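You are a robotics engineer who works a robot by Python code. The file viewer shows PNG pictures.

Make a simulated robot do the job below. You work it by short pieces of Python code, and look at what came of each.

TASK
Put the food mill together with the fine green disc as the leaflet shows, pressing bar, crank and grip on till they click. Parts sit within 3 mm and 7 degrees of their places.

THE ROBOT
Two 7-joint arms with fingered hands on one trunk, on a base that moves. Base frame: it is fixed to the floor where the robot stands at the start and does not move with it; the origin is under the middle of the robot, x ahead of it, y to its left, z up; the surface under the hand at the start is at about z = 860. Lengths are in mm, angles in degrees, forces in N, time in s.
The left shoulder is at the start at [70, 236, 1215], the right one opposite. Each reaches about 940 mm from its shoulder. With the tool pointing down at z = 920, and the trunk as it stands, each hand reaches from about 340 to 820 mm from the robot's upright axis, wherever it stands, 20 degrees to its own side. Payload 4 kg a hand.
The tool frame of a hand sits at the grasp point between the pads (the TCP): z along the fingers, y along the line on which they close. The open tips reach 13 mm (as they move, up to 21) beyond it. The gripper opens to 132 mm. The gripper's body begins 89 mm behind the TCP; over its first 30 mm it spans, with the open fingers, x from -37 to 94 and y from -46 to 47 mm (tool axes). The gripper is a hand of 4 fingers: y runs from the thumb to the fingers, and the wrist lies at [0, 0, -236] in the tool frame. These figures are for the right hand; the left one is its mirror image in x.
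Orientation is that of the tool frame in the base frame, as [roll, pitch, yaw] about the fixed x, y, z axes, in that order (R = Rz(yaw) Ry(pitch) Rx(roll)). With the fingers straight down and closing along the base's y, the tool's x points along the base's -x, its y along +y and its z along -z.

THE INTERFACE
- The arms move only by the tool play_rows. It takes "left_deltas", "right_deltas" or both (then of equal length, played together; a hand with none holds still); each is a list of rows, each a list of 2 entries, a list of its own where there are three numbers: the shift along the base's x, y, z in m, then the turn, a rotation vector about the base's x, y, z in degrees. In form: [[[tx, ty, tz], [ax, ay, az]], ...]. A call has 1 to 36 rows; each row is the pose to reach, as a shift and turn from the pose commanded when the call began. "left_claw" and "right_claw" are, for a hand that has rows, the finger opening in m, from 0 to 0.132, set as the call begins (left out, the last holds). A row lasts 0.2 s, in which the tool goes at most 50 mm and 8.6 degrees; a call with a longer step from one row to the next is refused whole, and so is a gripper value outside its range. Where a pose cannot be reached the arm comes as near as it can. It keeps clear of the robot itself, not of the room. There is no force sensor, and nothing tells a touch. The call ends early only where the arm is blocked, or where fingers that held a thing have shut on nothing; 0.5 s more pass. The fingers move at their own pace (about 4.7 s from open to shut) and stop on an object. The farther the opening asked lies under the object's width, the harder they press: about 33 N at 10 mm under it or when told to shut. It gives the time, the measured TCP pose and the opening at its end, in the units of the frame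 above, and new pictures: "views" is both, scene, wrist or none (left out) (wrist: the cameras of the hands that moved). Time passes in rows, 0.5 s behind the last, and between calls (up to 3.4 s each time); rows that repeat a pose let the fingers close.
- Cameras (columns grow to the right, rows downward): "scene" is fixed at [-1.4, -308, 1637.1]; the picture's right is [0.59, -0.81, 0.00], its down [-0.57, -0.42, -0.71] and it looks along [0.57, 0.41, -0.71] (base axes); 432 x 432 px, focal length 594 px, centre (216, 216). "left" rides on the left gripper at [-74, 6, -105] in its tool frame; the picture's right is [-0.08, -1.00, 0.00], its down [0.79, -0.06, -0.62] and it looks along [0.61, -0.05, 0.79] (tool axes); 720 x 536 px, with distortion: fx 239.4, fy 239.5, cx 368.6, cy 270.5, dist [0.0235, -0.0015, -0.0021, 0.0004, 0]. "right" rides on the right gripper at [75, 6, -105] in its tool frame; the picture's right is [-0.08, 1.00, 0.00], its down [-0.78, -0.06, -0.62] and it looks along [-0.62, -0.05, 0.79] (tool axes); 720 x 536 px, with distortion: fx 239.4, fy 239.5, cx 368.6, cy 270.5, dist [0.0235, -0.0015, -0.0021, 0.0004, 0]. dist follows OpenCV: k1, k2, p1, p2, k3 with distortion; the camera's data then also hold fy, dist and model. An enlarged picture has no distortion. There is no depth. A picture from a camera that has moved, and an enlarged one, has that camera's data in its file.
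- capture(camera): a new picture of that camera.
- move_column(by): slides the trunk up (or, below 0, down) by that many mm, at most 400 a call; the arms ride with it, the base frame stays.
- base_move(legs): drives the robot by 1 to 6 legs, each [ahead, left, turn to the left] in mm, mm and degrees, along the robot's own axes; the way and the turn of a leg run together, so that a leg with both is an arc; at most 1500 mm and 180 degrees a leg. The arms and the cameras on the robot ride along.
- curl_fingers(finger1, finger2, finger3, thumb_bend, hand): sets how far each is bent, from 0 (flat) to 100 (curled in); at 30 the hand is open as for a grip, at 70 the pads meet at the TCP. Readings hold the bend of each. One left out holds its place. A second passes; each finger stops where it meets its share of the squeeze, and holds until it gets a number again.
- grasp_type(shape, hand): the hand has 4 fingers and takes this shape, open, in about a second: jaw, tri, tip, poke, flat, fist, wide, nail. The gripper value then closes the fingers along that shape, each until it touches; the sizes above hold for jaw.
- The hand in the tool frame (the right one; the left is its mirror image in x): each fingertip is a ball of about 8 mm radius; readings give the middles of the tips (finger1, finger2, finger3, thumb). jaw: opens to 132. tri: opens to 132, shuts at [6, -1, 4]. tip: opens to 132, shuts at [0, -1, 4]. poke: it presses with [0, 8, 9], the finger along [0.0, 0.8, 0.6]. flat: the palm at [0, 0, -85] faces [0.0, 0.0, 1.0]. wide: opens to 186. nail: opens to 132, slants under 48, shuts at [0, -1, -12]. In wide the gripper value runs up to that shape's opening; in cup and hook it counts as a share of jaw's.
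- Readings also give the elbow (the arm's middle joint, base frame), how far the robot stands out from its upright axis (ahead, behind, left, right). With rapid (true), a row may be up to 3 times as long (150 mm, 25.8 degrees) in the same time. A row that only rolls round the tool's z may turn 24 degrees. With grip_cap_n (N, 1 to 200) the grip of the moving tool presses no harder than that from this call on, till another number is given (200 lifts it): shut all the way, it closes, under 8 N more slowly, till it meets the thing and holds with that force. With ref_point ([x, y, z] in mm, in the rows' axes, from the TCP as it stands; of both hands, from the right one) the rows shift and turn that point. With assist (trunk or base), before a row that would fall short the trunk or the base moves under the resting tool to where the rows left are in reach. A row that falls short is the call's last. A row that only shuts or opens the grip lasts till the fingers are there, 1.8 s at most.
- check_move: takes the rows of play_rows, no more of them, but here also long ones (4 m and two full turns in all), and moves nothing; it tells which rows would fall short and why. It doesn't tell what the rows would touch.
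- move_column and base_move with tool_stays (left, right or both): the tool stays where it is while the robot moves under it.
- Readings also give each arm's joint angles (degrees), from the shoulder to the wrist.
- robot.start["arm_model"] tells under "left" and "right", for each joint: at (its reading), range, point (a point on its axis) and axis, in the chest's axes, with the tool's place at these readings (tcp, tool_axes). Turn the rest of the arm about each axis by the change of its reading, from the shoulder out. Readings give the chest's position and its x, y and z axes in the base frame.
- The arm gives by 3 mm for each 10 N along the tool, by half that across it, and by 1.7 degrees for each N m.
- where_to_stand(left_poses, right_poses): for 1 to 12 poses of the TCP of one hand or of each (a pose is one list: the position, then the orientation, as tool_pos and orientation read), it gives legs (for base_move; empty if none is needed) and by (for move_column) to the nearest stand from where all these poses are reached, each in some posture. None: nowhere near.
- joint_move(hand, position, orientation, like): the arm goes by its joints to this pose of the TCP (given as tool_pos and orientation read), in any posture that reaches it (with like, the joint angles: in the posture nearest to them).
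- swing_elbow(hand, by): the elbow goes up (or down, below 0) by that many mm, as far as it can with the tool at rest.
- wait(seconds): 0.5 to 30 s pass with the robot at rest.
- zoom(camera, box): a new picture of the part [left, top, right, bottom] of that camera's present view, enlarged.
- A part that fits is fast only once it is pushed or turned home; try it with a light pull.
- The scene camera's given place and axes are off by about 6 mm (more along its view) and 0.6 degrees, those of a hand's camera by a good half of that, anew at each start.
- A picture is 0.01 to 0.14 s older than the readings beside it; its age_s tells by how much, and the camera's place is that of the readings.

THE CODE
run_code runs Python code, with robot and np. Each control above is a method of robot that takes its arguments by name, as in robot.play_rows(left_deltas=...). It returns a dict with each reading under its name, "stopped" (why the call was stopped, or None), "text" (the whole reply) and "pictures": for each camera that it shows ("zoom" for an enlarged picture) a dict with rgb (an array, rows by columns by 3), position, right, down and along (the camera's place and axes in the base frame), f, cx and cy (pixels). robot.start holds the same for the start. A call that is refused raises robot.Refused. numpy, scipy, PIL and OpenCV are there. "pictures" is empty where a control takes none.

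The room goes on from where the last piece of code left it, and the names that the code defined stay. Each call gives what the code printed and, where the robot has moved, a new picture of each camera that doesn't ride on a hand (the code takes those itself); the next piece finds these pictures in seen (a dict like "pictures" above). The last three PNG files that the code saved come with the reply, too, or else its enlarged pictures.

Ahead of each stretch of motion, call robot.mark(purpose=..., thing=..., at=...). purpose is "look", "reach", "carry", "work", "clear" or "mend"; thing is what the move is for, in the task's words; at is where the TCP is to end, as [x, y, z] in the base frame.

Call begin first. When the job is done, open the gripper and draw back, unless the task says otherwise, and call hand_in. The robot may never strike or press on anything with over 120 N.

Request:
begin()

```text
The code runs in /workdir/runs/start0.
time: 0.0
left_tool_pos: [501.4, 251.1, 1169.7]
left_orientation: [180.0, -0.1, -180.0]
left_finger_gap: 131.8
left_shape: jaw
left_bend: [30.0, 30.0, 30.0, 30.0]
left_fingertips: [[-23.1, 73.5, 5.2], [-0.6, 74.9, 5.6], [22.9, 74.4, 5.0], [-0.2, -75.7, 3.6]]
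left_joint angles: [148.5, 33.8, -128.8, 99.5, -83.8, 44.8, -128.4]
left_elbow: [245.0, 406.9, 1461.9]
right_tool_pos: [533.3, -143.5, 1172.5]
right_orientation: [-179.9, -0.1, -180.0]
right_finger_gap: 132.2
right_shape: jaw
right_bend: [30.0, 30.0, 30.0, 30.0]
right_fingertips: [[23.6, 74.0, 5.2], [0.0, 74.0, 5.2], [-22.8, 73.6, 4.4], [0.5, -74.4, 3.8]]
right_joint angles: [140.2, 19.7, -120.0, 88.4, -83.7, 46.4, 58.4]
right_elbow: [296.8, -327.1, 1460.0]
trunk travel left (down, up): [-694.0, 246.0]
robot x, y, heading: [1.0, -5.4, 0.2]
stands out: [601.0, 288.0, 492.0, 407.0]
chest position: [4.7, 0.6, 1214.7]
chest axes: [[1.0, 0.0, -0.0034], [0.0, 1.0, -0.0005], [0.0034, 0.0005, 1.0]]
at 0 s; pictures: scene
```

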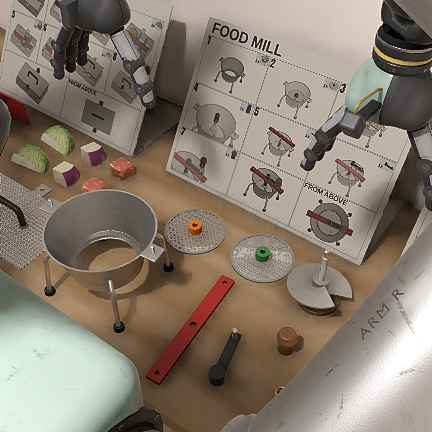

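```python
from PIL import Image
import json
def save(p, name, scale=1):
    im = Image.fromarray(np.asarray(p['rgb']).astype(np.uint8))
    if scale!=1: im = im.resize((int(im.width*scale), int(im.height*scale)), Image.LANCZOS)
    im.save(name)
print(robot.start.keys())
print({k:v for k,v in robot.start['pictures']['scene'].items() if k!='rgb'})
print(robot.start['arm_model'])
z = robot.zoom(camera='scene', box=[160,10,420,270])
print(z['text'])
p=z['pictures']['zoom']; print(p['rgb'].shape, {k:v for k,v in p.items() if k!='rgb'})
save(p,'a.png')
l=robot.capture(camera='left'); r=robot.capture(camera='right')
save(l['pictures']['left'],'b.png'); save(r['pictures']['right'],'c.png')
L0=l['pictures']['left']; R0=r['pictures']['right']; S0=robot.start['pictures']['scene']
print({k:v for k,v in R0.items() if k!='rgb'})
```

```text
dict_keys(['stopped', 'text', 'time', 'left_tool_pos', 'left_orientation', 'left_finger_gap', 'left_shape', 'left_bend', 'left_fingertips', 'left_joint angles', 'left_elbow', 'right_tool_pos', 'right_orientation', 'right_finger_gap', 'right_shape', 'right_bend', 'right_fingertips', 'right_joint angles', 'right_elbow', 'trunk travel left (down, up)', 'robot x, y, heading', 'stands out', 'chest position', 'chest axes', 'pictures', 'arm_model'])
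{'position': array([-1.4000e+00, -3.0800e+02,  1.6371e+03]), 'right': array([ 0.5862, -0.8102,  0.    ]), 'down': array([-0.5745, -0.4156, -0.7052]), 'along': array([ 0.5713,  0.4134, -0.709 ]), 'f': 593.5, 'cx': 216.0, 'cy': 216.0, 'age_s': 0.047}
{'left': {'at': [148.5, 33.77, -128.78, 99.52, -83.75, 44.79, -128.41], 'range': [[-66.0, 170.0], [-23.0, 147.0], [-147.0, 147.0], [2.0, 144.0], [-84.0, 84.0], [-115.0, 115.0], [-172.0, 172.0]], 'point': [[65.8, 161.7, 0.6], [65.8, 234.9, 0.6], [110.8, 292.8, 74.7], [239.7, 407.5, 248.8], [447.1, 216.5, 250.4], [490.7, 250.9, 195.0], [491.1, 251.0, 140.0]], 'axis': [[0.0, -1.0, -0.0005], [-0.8544, -0.0002, 0.5196], [-0.432, -0.5555, -0.7105], [0.4852, 0.521, -0.7023], [-0.5518, -0.4406, -0.7081], [-0.6215, 0.7834, -0.0031], [-0.0059, -0.0007, 1.0]], 'slides': [False, False, False, False, False, False, False], 'tcp': [492.1, 251.1, -41.4], 'tool_axes': [[-1.0, -0.0003, -0.0059], [-0.0003, 1.0, 0.0007], [0.0059, 0.0007, -1.0]]}, 'right': {'at': [140.2, 19.75, -120.01, 88.36, -83.7, 46.38, 58.44], 'range': [[-66.0, 170.0], [-23.0, 147.0], [-147.0, 147.0], [2.0, 144.0], [-84.0, 84.0], [-115.0, 115.0], [-172.0, 172.0]], 'point': [[65.8, -162.8, 0.4], [65.8, -236.1, 0.4], [128.4, -271.3, 75.9], [292.2, -328.0, 249.3], [475.5, -113.8, 251.9], [524.2, -143.5, 198.0], [524.5, -143.5, 143.0]], 'axis': [[0.0, -1.0, -0.0005], [0.7704, 0.0003, -0.6375], [0.6, -0.3382, 0.725], [-0.5594, 0.4704, 0.6825], [0.5835, -0.3613, 0.7273], [0.5238, 0.8518, 0.003], [0.0057, 0.0, -1.0]], 'slides': [False, False, False, False, False, False, False], 'tcp': [525.5, -143.5, -38.3], 'tool_axes': [[-1.0, 0.0005, -0.0057], [0.0005, 1.0, 0.0], [0.0057, 0.0, -1.0]]}}
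1.66 times; it has an f, cx and cy of its own
(432, 432, 3) {'position': array([-1.4000e+00, -3.0800e+02,  1.6371e+03]), 'right': array([ 0.5862, -0.8102,  0.    ]), 'down': array([-0.5745, -0.4156, -0.7052]), 'along': array([ 0.5713,  0.4134, -0.709 ]), 'f': 986.0, 'cx': 93.0, 'cy': 342.3, 'age_s': 0.047}
{'position': array([ 459.1, -136.7, 1277.3]), 'right': array([0.0775, 0.997 , 0.001 ]), 'down': array([ 0.7861, -0.0617,  0.615 ]), 'along': array([ 0.6132, -0.0469, -0.7885]), 'f': 239.4, 'cx': 368.6, 'cy': 270.5, 'fy': 239.5, 'dist': array([ 0.0235, -0.0015, -0.0021,  0.0004,  0.    ]), 'model': 'radial', 'age_s': 0.033}
at 0 s; pictures: a.png, b.png, c.png
```

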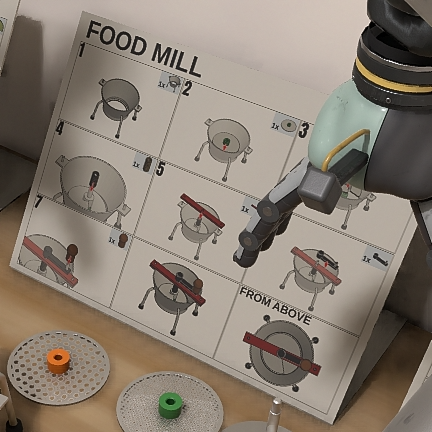

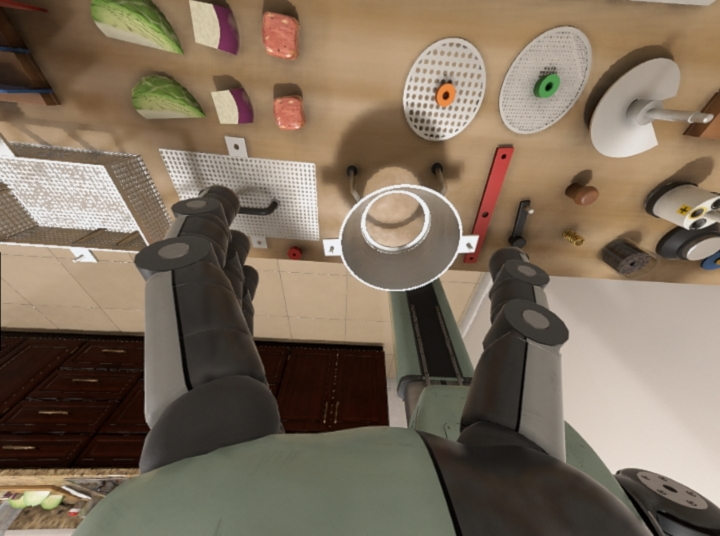

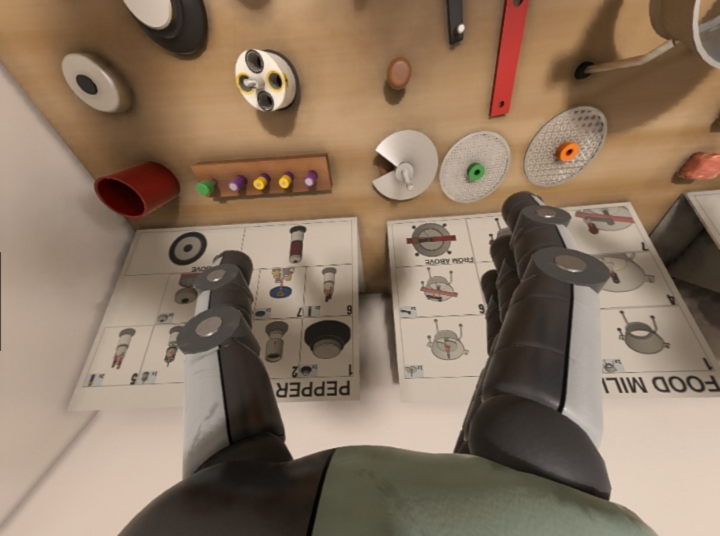

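```python
def zs(cam, box):
    return robot.zoom(camera=cam, box=list(box))['pictures']['zoom']
def montage(ps, name, cols=3, scale=1):
    ims=[Image.fromarray(np.asarray(p['rgb']).astype(np.uint8)) if isinstance(p,dict) else p for p in ps]
    w=max(i.width for i in ims); h=max(i.height for i in ims)
    rows=(len(ims)+cols-1)//cols
    M=Image.new('RGB',(w*cols,h*rows))
    for k,i in enumerate(ims): M.paste(i,((k%cols)*w,(k//cols)*h))
    if scale!=1: M=M.resize((int(M.width*scale),int(M.height*scale)),Image.LANCZOS)
    M.save(name)
cs=[(236,70),(300,92),(365,120),(220,122),(284,142),(355,172),(204,163),(268,185),(332,218)]
ps=[zs('scene',(x-38,y-38,x+38,y+38)) for x,y in cs]
montage(ps[:3],'a.png',3,1.3);montage(ps[3:6],'b.png',3,1.3);montage(ps[6:],'c.png',3,1.3)
```

```text
at 0 s; pictures: a.png, b.png, c.png
```

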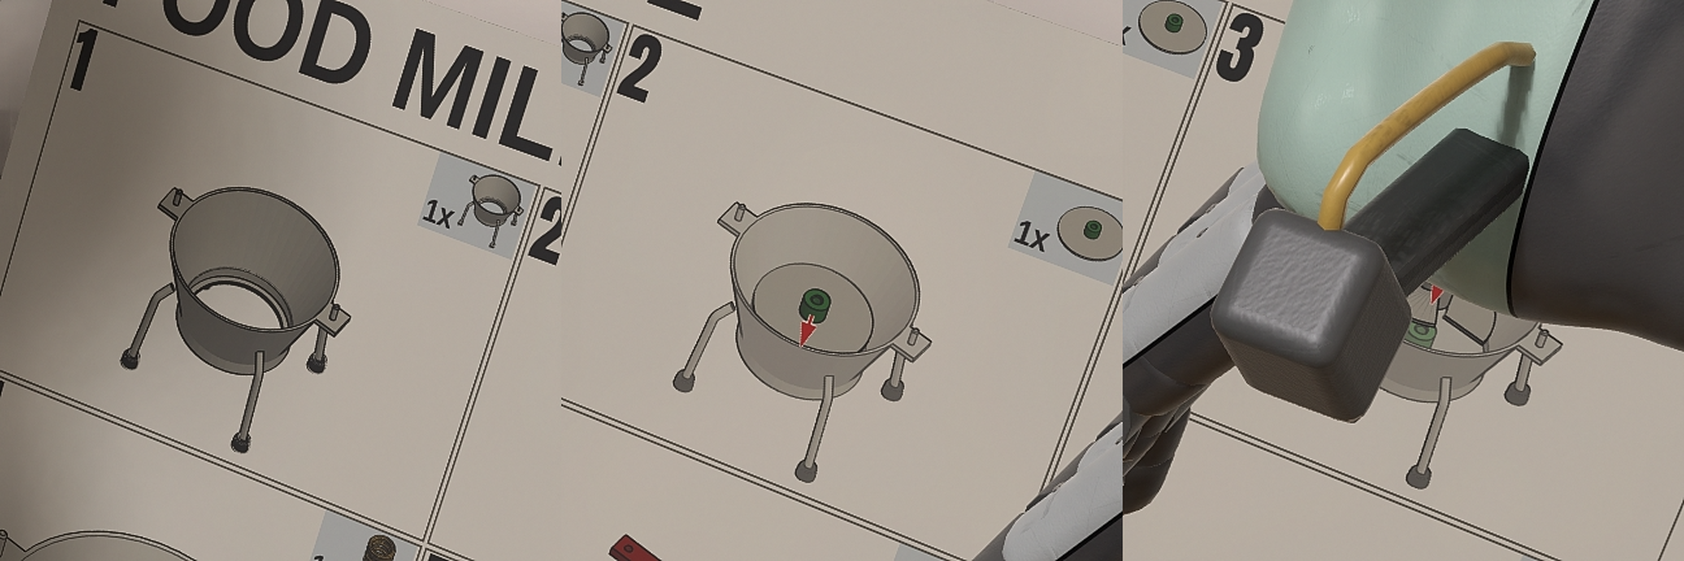

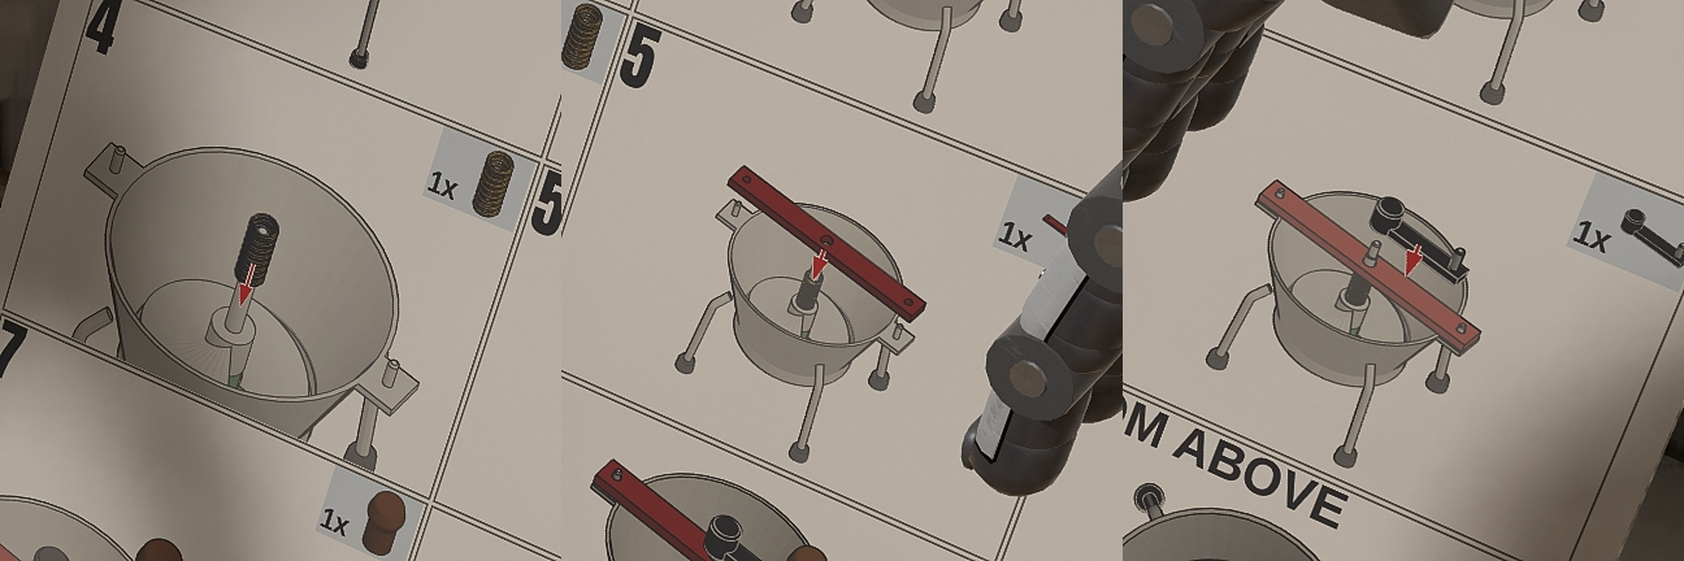

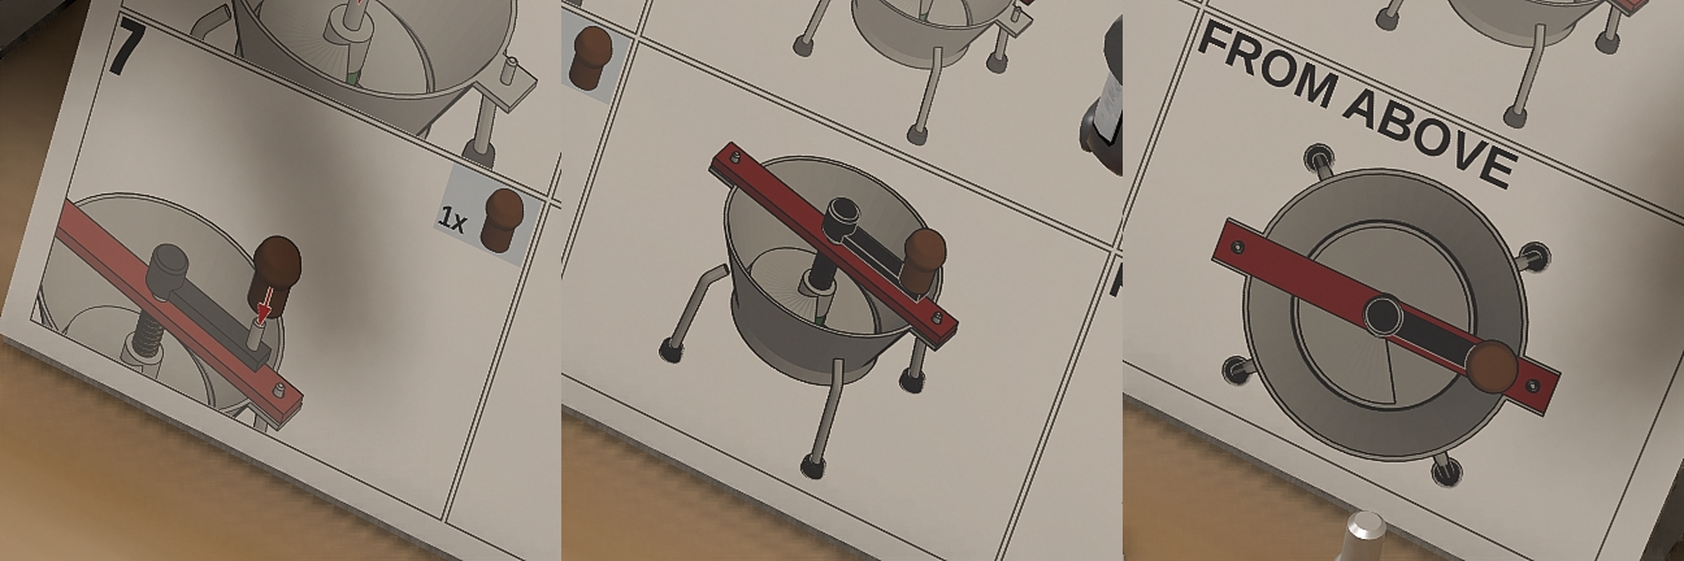

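```python
Z={}
Z['s_bowl']=zs('scene',(25,170,195,340))
Z['s_disc']=zs('scene',(222,218,302,298))
Z['s_pad']=zs('scene',(280,243,360,323))
Z['s_bar']=zs('scene',(135,270,255,390))
Z['s_crank']=zs('scene',(190,320,262,392))
Z['s_grip']=zs('scene',(250,322,326,398))
montage([Z[k] for k in ['s_bowl','s_disc']],'a.png',2,2)
montage([Z[k] for k in ['s_pad','s_bar']],'b.png',2,2)
montage([Z[k] for k in ['s_crank','s_grip']],'c.png',2,2)
```

```text
at 0 s; pictures: a.png, b.png, c.png
```

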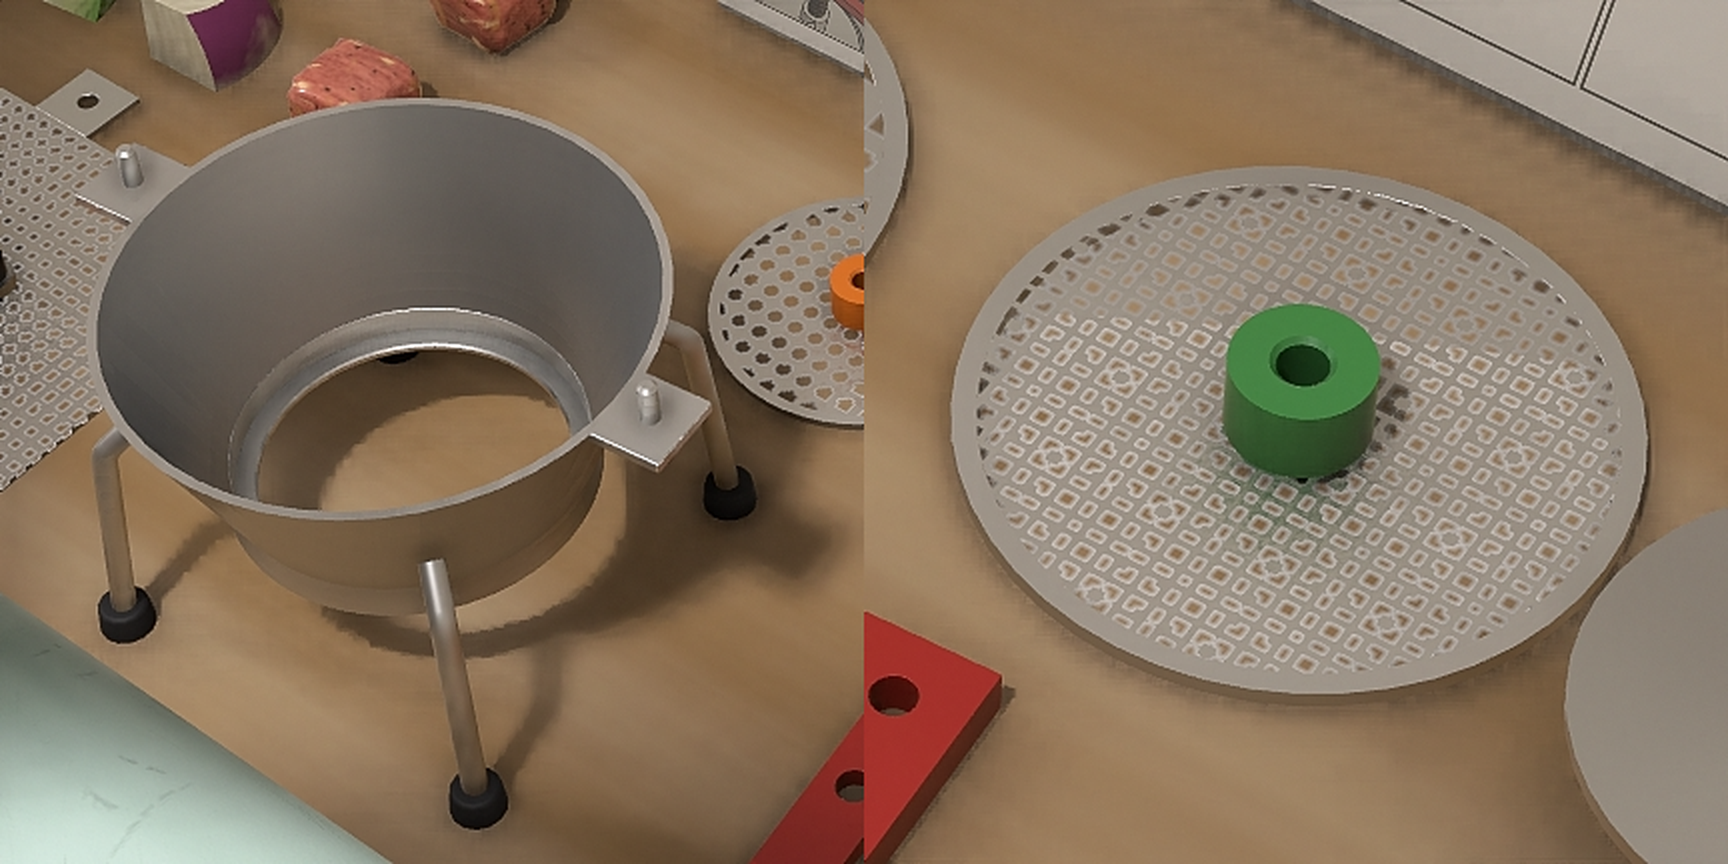

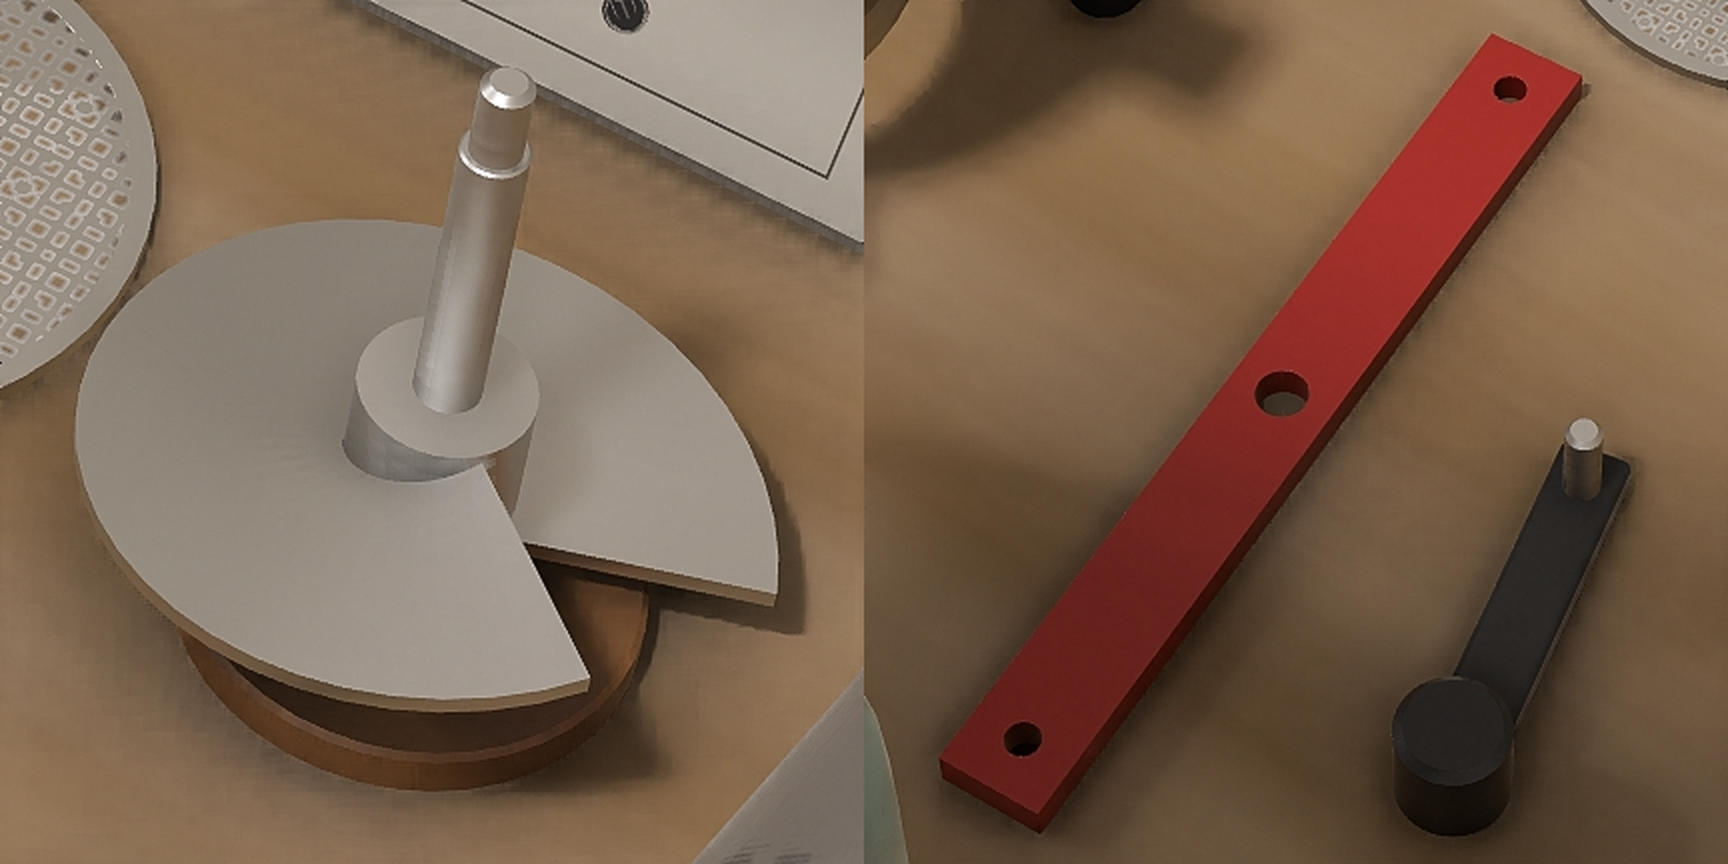

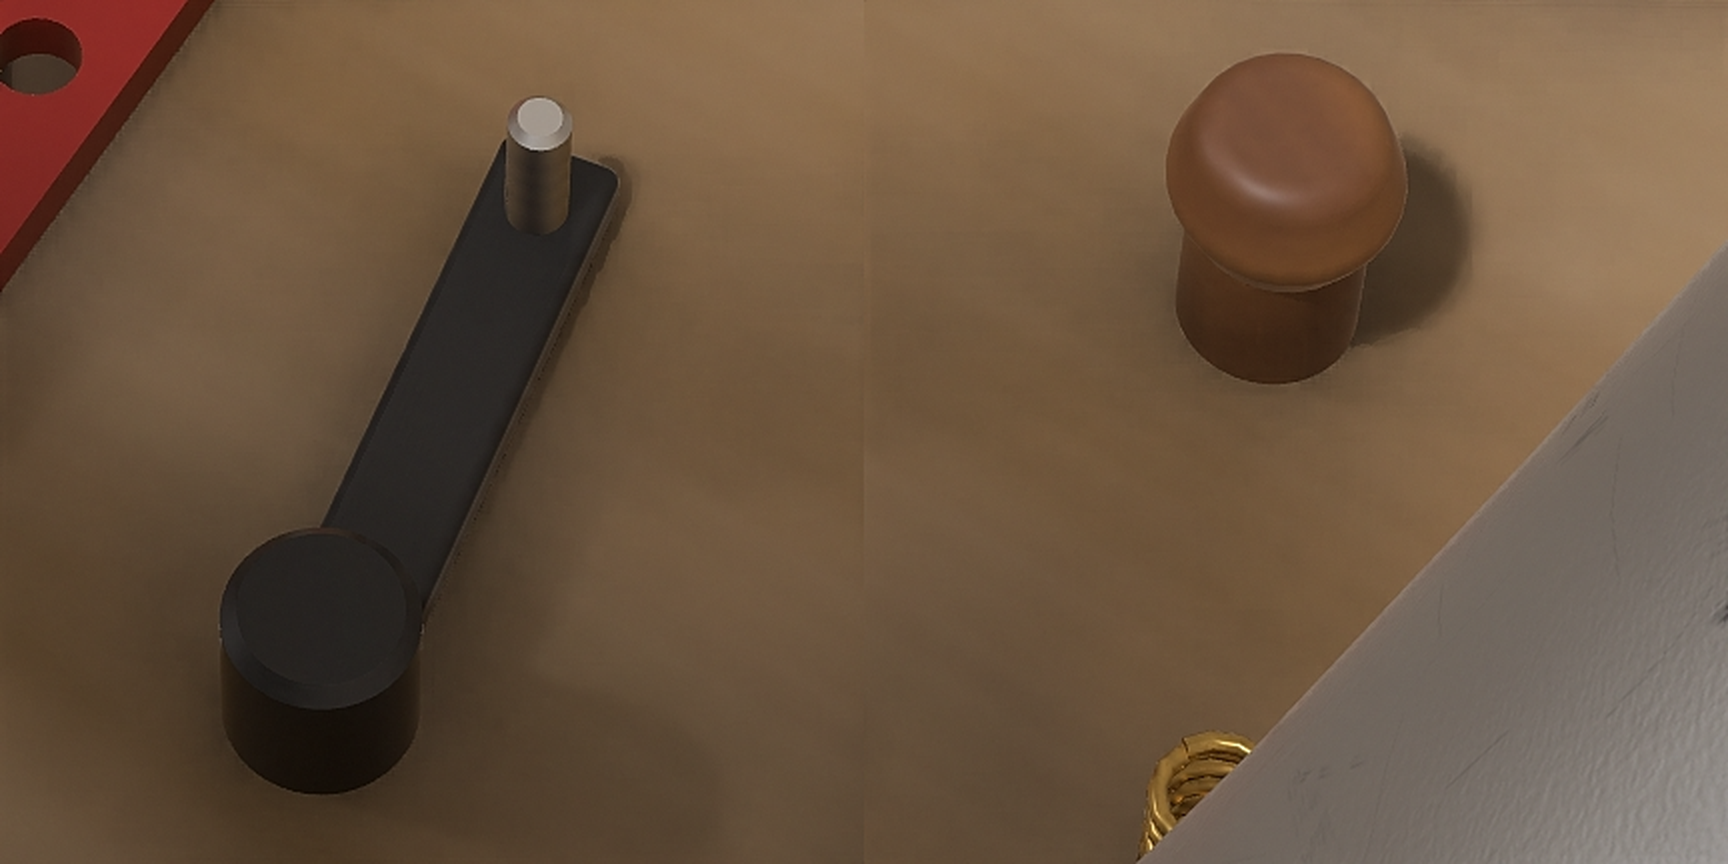

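```python
Z['l_bowl']=zs('left',(315,150,490,325))
Z['l_disc']=zs('left',(485,20,605,140))
Z['l_pad']=zs('left',(580,40,720,180))
Z['l_bar']=zs('left',(450,135,610,295))
Z['r_disc']=zs('right',(365,90,515,240))
Z['r_grip']=zs('right',(375,0,535,160))
for k in ['l_bowl','l_disc','r_disc']: print(k, Z[k]['rgb'].shape, {a:b for a,b in Z[k].items() if a!='rgb'})
montage([Z[k] for k in ['l_bowl','l_bar']],'a.png',2,1.5)
montage([Z[k] for k in ['l_disc','l_pad']],'b.png',2,1.5)
montage([Z[k] for k in ['r_disc','r_grip']],'c.png',2,1.5)
```

```text
l_bowl (540, 720, 3) {'position': array([ 575.6,  258.5, 1273.9]), 'right': array([ 7.700e-02, -9.971e-01, -2.000e-04]), 'down': array([-0.7844, -0.0607,  0.6173]), 'along': array([-0.6155, -0.0474, -0.7866]), 'f': 744.1, 'cx': 255.8, 'cy': 370.7, 'age_s': 0.033}
l_disc (540, 720, 3) {'position': array([ 575.6,  258.5, 1273.9]), 'right': array([ 7.700e-02, -9.971e-01, -2.000e-04]), 'down': array([-0.7844, -0.0607,  0.6173]), 'along': array([-0.6155, -0.0474, -0.7866]), 'f': 1114.6, 'cx': -437.1, 'cy': 1127.3, 'age_s': 0.033}
r_disc (540, 720, 3) {'position': array([ 459.1, -136.7, 1277.3]), 'right': array([0.0775, 0.997 , 0.001 ]), 'down': array([ 0.7861, -0.0617,  0.615 ]), 'along': array([ 0.6132, -0.0469, -0.7885]), 'f': 877.2, 'cx': 101.1, 'cy': 649.8, 'age_s': 0.033}
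at 0 s; pictures: none, as the robot has not moved
```

View /workdir/runs/start0/a.png

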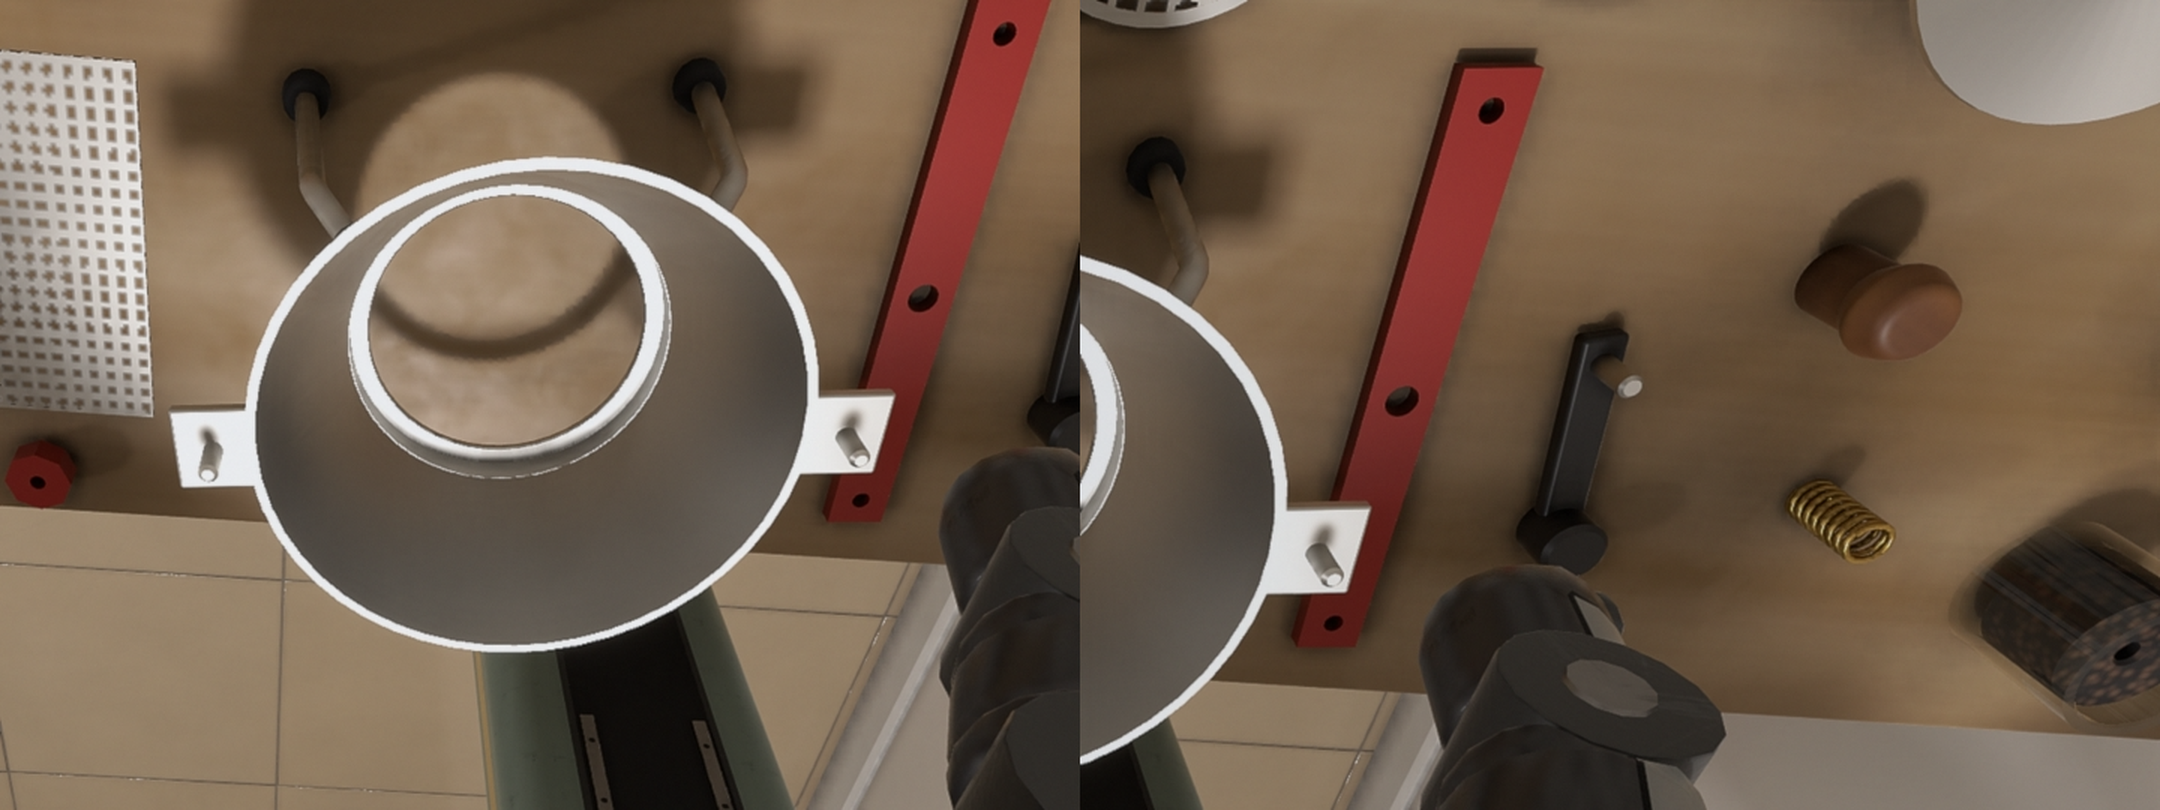

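View /workdir/runs/start0/b.png

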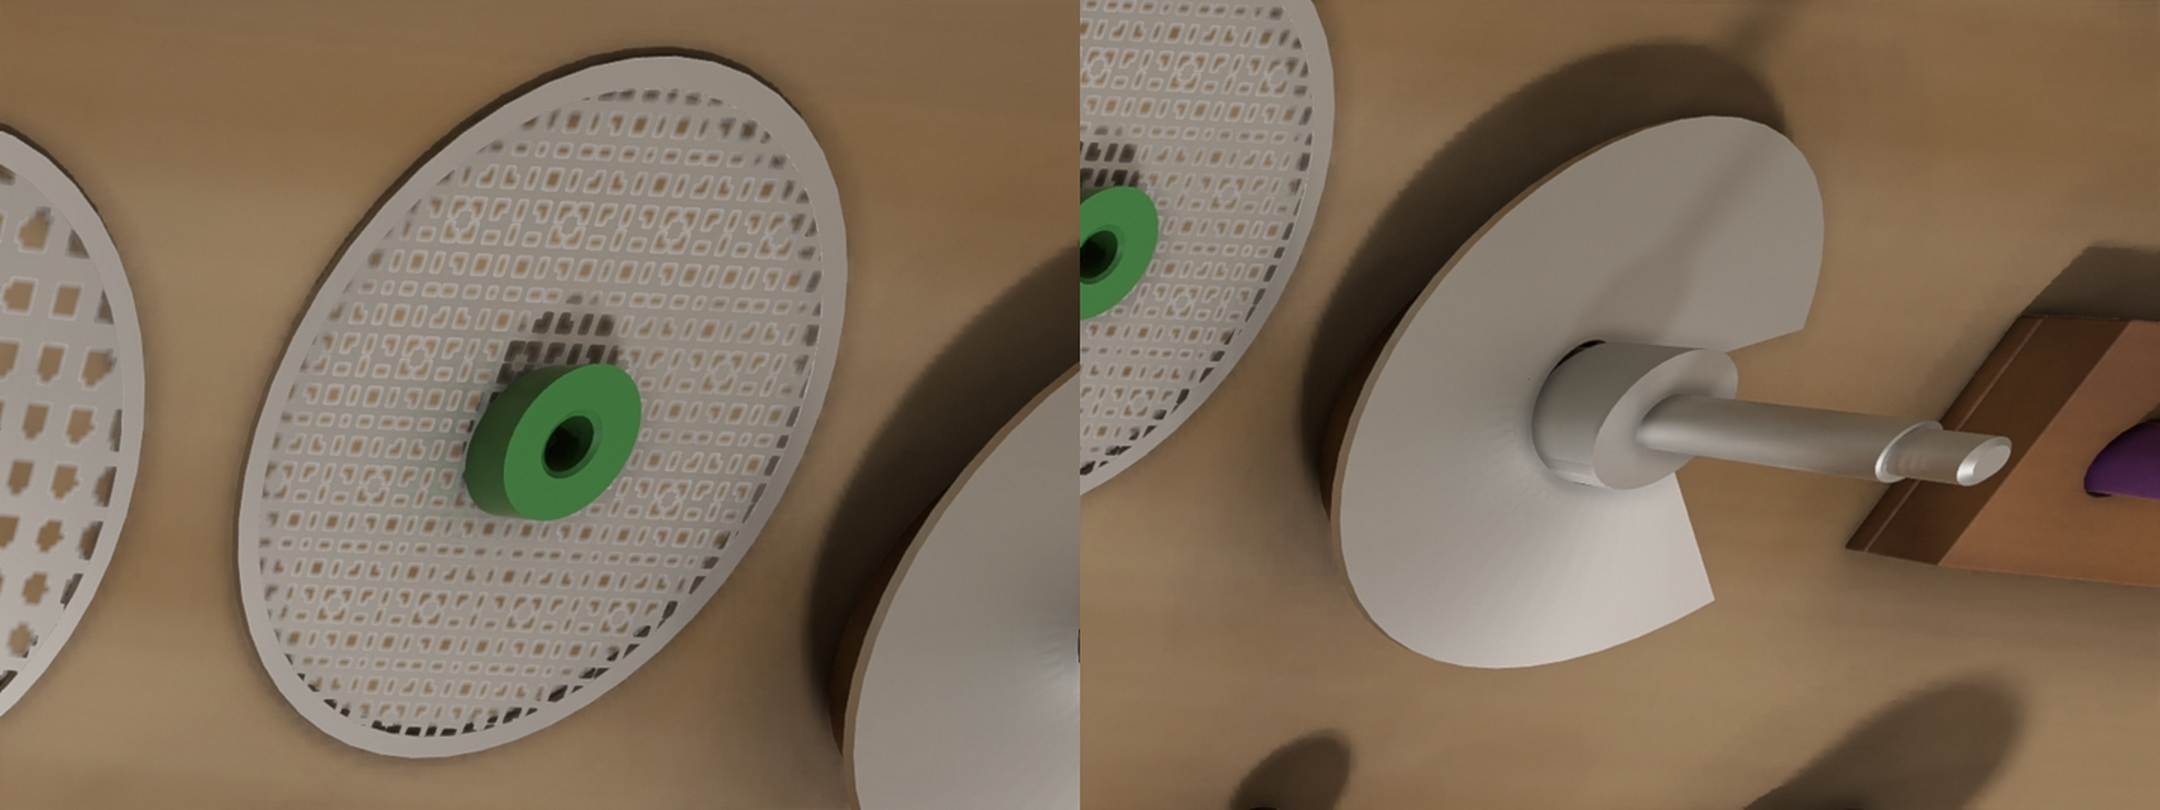

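View /workdir/runs/start0/c.png

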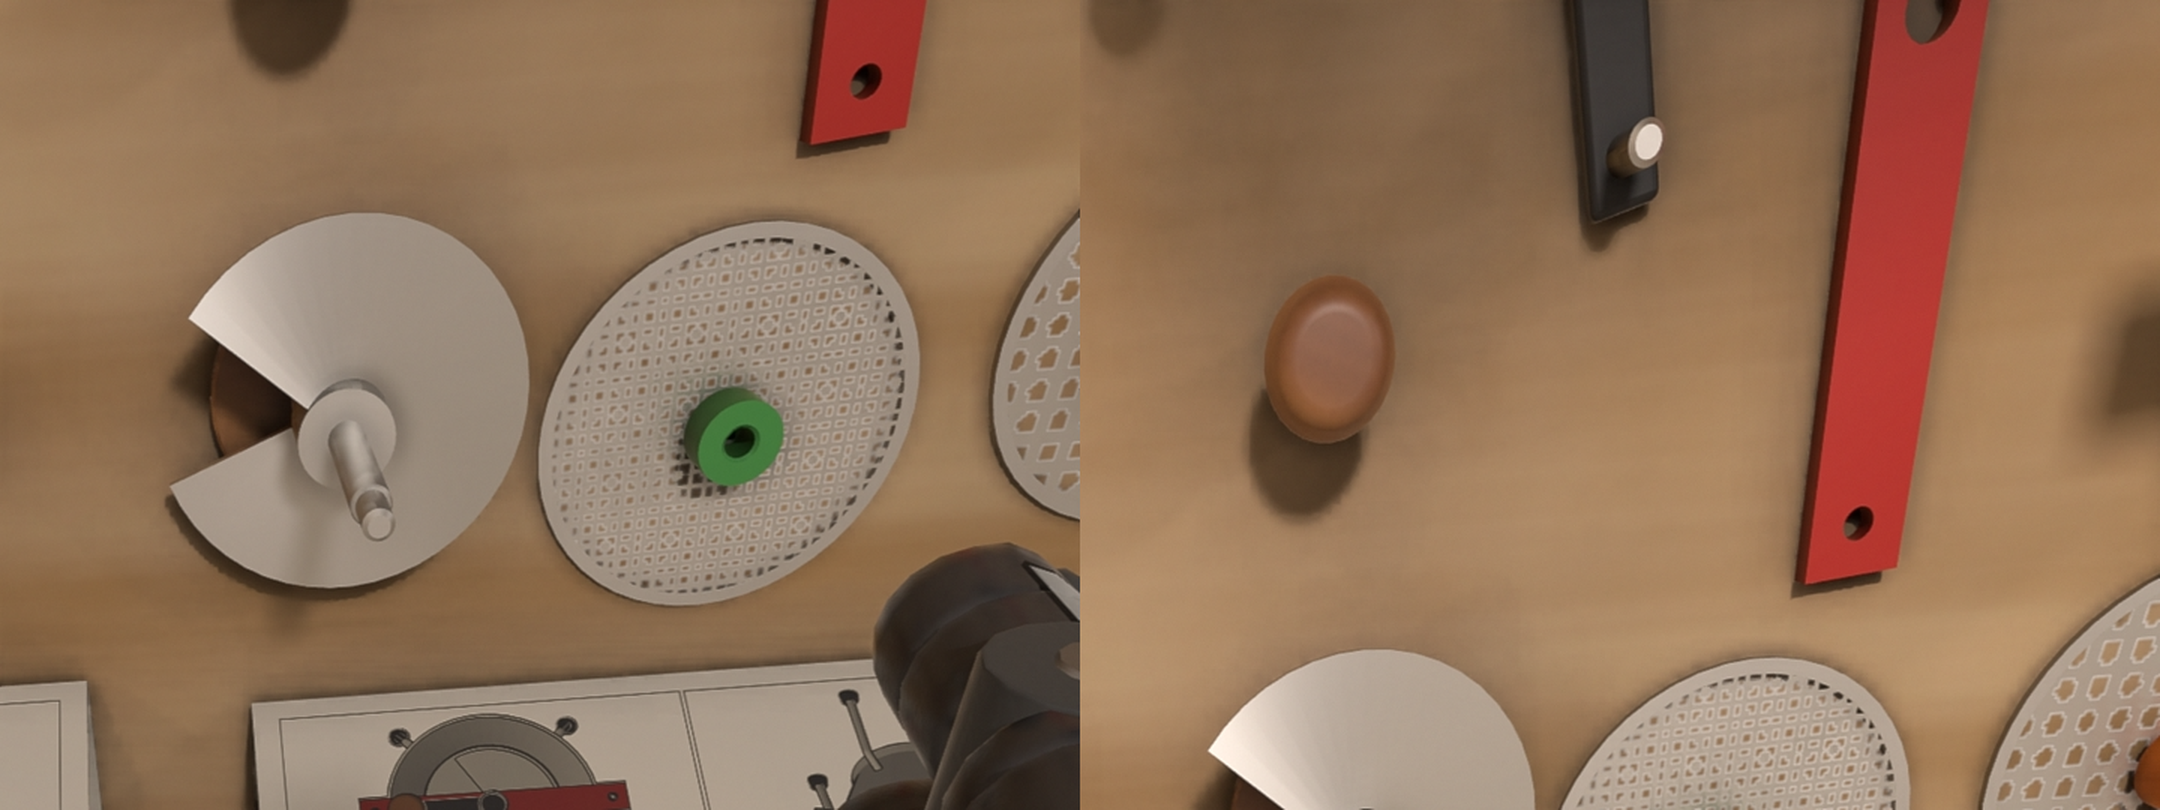

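```python
from scipy.optimize import least_squares
from scipy.spatial.transform import Rotation as Rot
import cv2
np.set_printoptions(precision=2, suppress=True, linewidth=160)
CAL={'scene':np.zeros(6),'left':np.zeros(6),'right':np.zeros(6)}
for k in Z: Z[k]['cam']={'s':'scene','l':'left','r':'right'}[k[0]]
def zs(cam, box):
    p=robot.zoom(camera=cam, box=[float(b) for b in box])['pictures']['zoom']; p['cam']=cam; return p
def camRT(p, cal=None):
    c=(cal or CAL)[p['cam']]
    R=np.array([p['right'],p['down'],p['along']],float).T
    U,_,Vt=np.linalg.svd(R); R=U@Vt
    t=np.array(p['position'],float)+R@c[:3]
    return R@Rot.from_rotvec(np.radians(c[3:])).as_matrix(), t
def proj(p,X,cal=None):
    R,t=camRT(p,cal); Y=(np.asarray(X,float)-t)@R
    x=Y[...,0]/Y[...,2]; y=Y[...,1]/Y[...,2]
    if p.get('dist') is not None:
        k1,k2,p1,p2,k3=p['dist']; r2=x*x+y*y; d=1+k1*r2+k2*r2*r2
        x,y=x*d+2*p1*x*y+p2*(r2+2*x*x), y*d+p1*(r2+2*y*y)+2*p2*x*y
    return np.stack([p['f']*x+p['cx'],p.get('fy',p['f'])*y+p['cy']],-1)
def ray(p,uv,cal=None):
    R,t=camRT(p,cal); uv=np.asarray(uv,float)
    d=np.stack([(uv[...,0]-p['cx'])/p['f'],(uv[...,1]-p['cy'])/p['f'],np.ones(uv.shape[:-1])],-1)@R.T
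    return t,d/np.linalg.norm(d,axis=-1,keepdims=True)
def onz(p,uv,z):
    t,d=ray(p,uv); return t+d*((z-t[2])/d[...,2])[...,None]
def tri(obs):
    A=np.zeros((3,3));b=np.zeros(3); rs=[]
    for p,uv in obs:
        t,d=ray(p,uv); M=np.eye(3)-np.outer(d,d); A+=M;b+=M@t; rs.append((M,t))
    X=np.linalg.solve(A,b); return X,[round(float(np.linalg.norm(M@(X-t))),2) for M,t in rs]
OBS=[]
def add(key,scale,off,offy=0,**pts):
    for n,(x,y) in pts.items(): OBS.append((key,n,np.array([(x-off+.5)/scale,(y-offy+.5)/scale])))
add('s_bowl',2,0,pinL=(126,150),pinR=(646,384),tabR1=(711,402),tabR2=(657,463))
add('s_disc',2,864,disc=(1302,360))
add('s_pad',2,0,shaft=(508,80),padH=(589,680),padL=(777,594))
add('s_bar',2,864,barF=(1510,88),barM=(1282,393),barN=(1022,739),bc1=(1492,34),bc2=(1582,75),bc3=(940,759),bc4=(1038,813))
add('s_crank',2,0,cpin=(540,117),chub=(321,608))
add('l_bowl',1.5,0,pinL=(208,475),pinR=(861,460),tabR1=(894,394),tabR2=(873,471))
add('l_bar',1.5,1080,barF=(1491,110),barM=(1401,401),barN=(1333,623),bc1=(1462,66),bc2=(1543,67),bc3=(1297,647),bc4=(1355,647),cpin=(1631,387),chub=(1575,546))
add('l_disc',1.5,0,disc=(572,442))
add('l_pad',1.5,1080,shaft=(1988,461),padH=(1714,600),padL=(1803,329))
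add('r_disc',1.5,0,shaft=(378,523),padH=(189,318),padL=(170,487),disc=(741,440),barF=(866,80),bc2=(811,144),bc1=(906,126))
add('r_grip',1.5,1080,cpin=(1648,141))
PT={}
def bundle(verbose=True, extra=None):
    names=sorted({n for k,n,uv in OBS if sum(1 for o in OBS if o[1]==n)>=2})
    X0=np.array([tri([(Z[k],uv) for k,m,uv in OBS if m==n])[0] for n in names])
    cams=['scene','left','right']
    sig=np.array([4,4,7,.4,.4,.4]+[2.2,2.2,3,.22,.22,.22]*2)
    obs=[o for o in OBS if o[1] in names]
    def res(v):
        cal={c:v[6*i:6*i+6] for i,c in enumerate(cams)}; X=dict(zip(names,v[18:].reshape(-1,3)))
        r=[v[:18]/sig]; RT={k:camRT(Z[k],cal) for k in {o[0] for o in obs}}
        for k,n,uv in obs:
            p=Z[k]; R,t=RT[k]; Y=(X[n]-t)@R
            d=np.array([(uv[0]-p['cx'])/p['f'],(uv[1]-p['cy'])/p['f'],1]); d/=np.linalg.norm(d)
            r.append((Y-d*(Y@d))/0.3)
        if extra: r.append(np.array(extra(X)))
        return np.concatenate(r)
    s=least_squares(res,np.concatenate([np.concatenate([CAL[c] for c in cams]),X0.ravel()]),loss='soft_l1',f_scale=2)
    for i,c in enumerate(cams): CAL[c]=s.x[6*i:6*i+6]
    cov=np.linalg.inv(s.jac.T@s.jac); sd=np.sqrt(np.diag(cov))
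    PT.update(dict(zip(names,s.x[18:].reshape(-1,3))))
    rr=np.linalg.norm(s.fun[18:18+3*len(obs)].reshape(-1,3),axis=1)*.3
    if verbose:
        for i,c in enumerate(cams): print(c,CAL[c],'+-',sd[6*i:6*i+6])
        for j,n in enumerate(names): print(n,PT[n],'+-',sd[18+3*j:21+3*j],'res',[(o[0],round(float(e),2)) for o,e in zip(obs,rr) if o[1]==n])
def ex(X):
    r=[(X['pinL'][2]-X['pinR'][2])/.2]
    for n in ['barF','barN','bc1','bc2','bc3','bc4']: r.append((X[n][2]-X['barM'][2])/.2)
    return r
bundle(extra=ex)
print(np.linalg.norm(PT['pinL']-PT['pinR']),np.linalg.norm(PT['barF']-PT['barN']))
```

```text
scene [ 0.21  0.26  6.87  0.05 -0.24  0.09] +- [2.42 2.64 4.91 0.15 0.14 0.13]
left [-0.73  0.86 -1.11  0.4   0.04  0.06] +- [2.04 1.9  1.96 0.14 0.15 0.14]
right [-0.88 -0.24  0.83 -0.04 -0.14 -0.05] +- [1.93 1.73 2.02 0.17 0.17 0.15]
barF [500.66  42.51 868.7 ] +- [1.88 1.77 3.56] res [('s_bar', 0.13), ('l_bar', 0.16), ('r_disc', 0.09)]
barM [404.89  34.22 868.61] +- [1.93 1.77 3.56] res [('s_bar', 0.1), ('l_bar', 0.1)]
barN [309.06  25.97 868.64] +- [2.19 1.81 3.57] res [('s_bar', 0.05), ('l_bar', 0.06)]
bc1 [511.7   55.66 868.43] +- [1.89 1.77 3.57] res [('s_bar', 0.45), ('l_bar', 0.38), ('r_disc', 0.02)]
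bc2 [513.61  31.66 868.61] +- [1.9  1.77 3.56] res [('s_bar', 0.13), ('l_bar', 0.13), ('r_disc', 0.22)]
bc3 [296.14  36.48 868.58] +- [2.24 1.81 3.57] res [('s_bar', 0.09), ('l_bar', 0.09)]
bc4 [298.24  12.93 868.67] +- [2.23 1.82 3.57] res [('s_bar', 0.18), ('l_bar', 0.2)]
chub [357.26 -46.03 879.77] +- [2.04 1.89 3.53] res [('s_crank', 0.56), ('l_bar', 0.46)]
cpin [423.81 -30.26 888.19] +- [1.89 1.82 3.43] res [('s_crank', 0.31), ('l_bar', 0.05), ('r_grip', 0.26)]
disc [586.47  24.81 877.6 ] +- [2.03 1.8  3.53] res [('s_disc', 0.31), ('l_disc', 0.31), ('r_disc', 0.51)]
padH [ 534.38 -134.5   908.44] +- [1.93 2.15 3.34] res [('s_pad', 0.22), ('l_pad', 0.13), ('r_disc', 0.28)]
padL [ 585.81 -142.5   878.72] +- [2.08 2.24 3.55] res [('s_pad', 0.12), ('l_pad', 0.18), ('r_disc', 0.31)]
pinL [389.22 296.61 999.85] +- [2.03 2.37 2.7 ] res [('s_bowl', 0.1), ('l_bowl', 0.07)]
pinR [408.84 105.85 999.82] +- [1.87 1.72 2.69] res [('s_bowl', 0.12), ('l_bowl', 0.12)]
shaft [567.27 -94.2  975.7 ] +- [1.93 1.95 2.87] res [('s_pad', 0.44), ('l_pad', 0.18), ('r_disc', 0.36)]
tabR1 [423.58  95.75 985.27] +- [1.85 1.71 2.77] res [('s_bowl', 0.1), ('l_bowl', 0.1)]
tabR2 [396.74  93.   985.78] +- [1.9  1.71 2.77] res [('s_bowl', 0.09), ('l_bowl', 0.09)]
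191.77291897561338 192.31168476862612
at 0 s; pictures: none, as the robot has not moved
```

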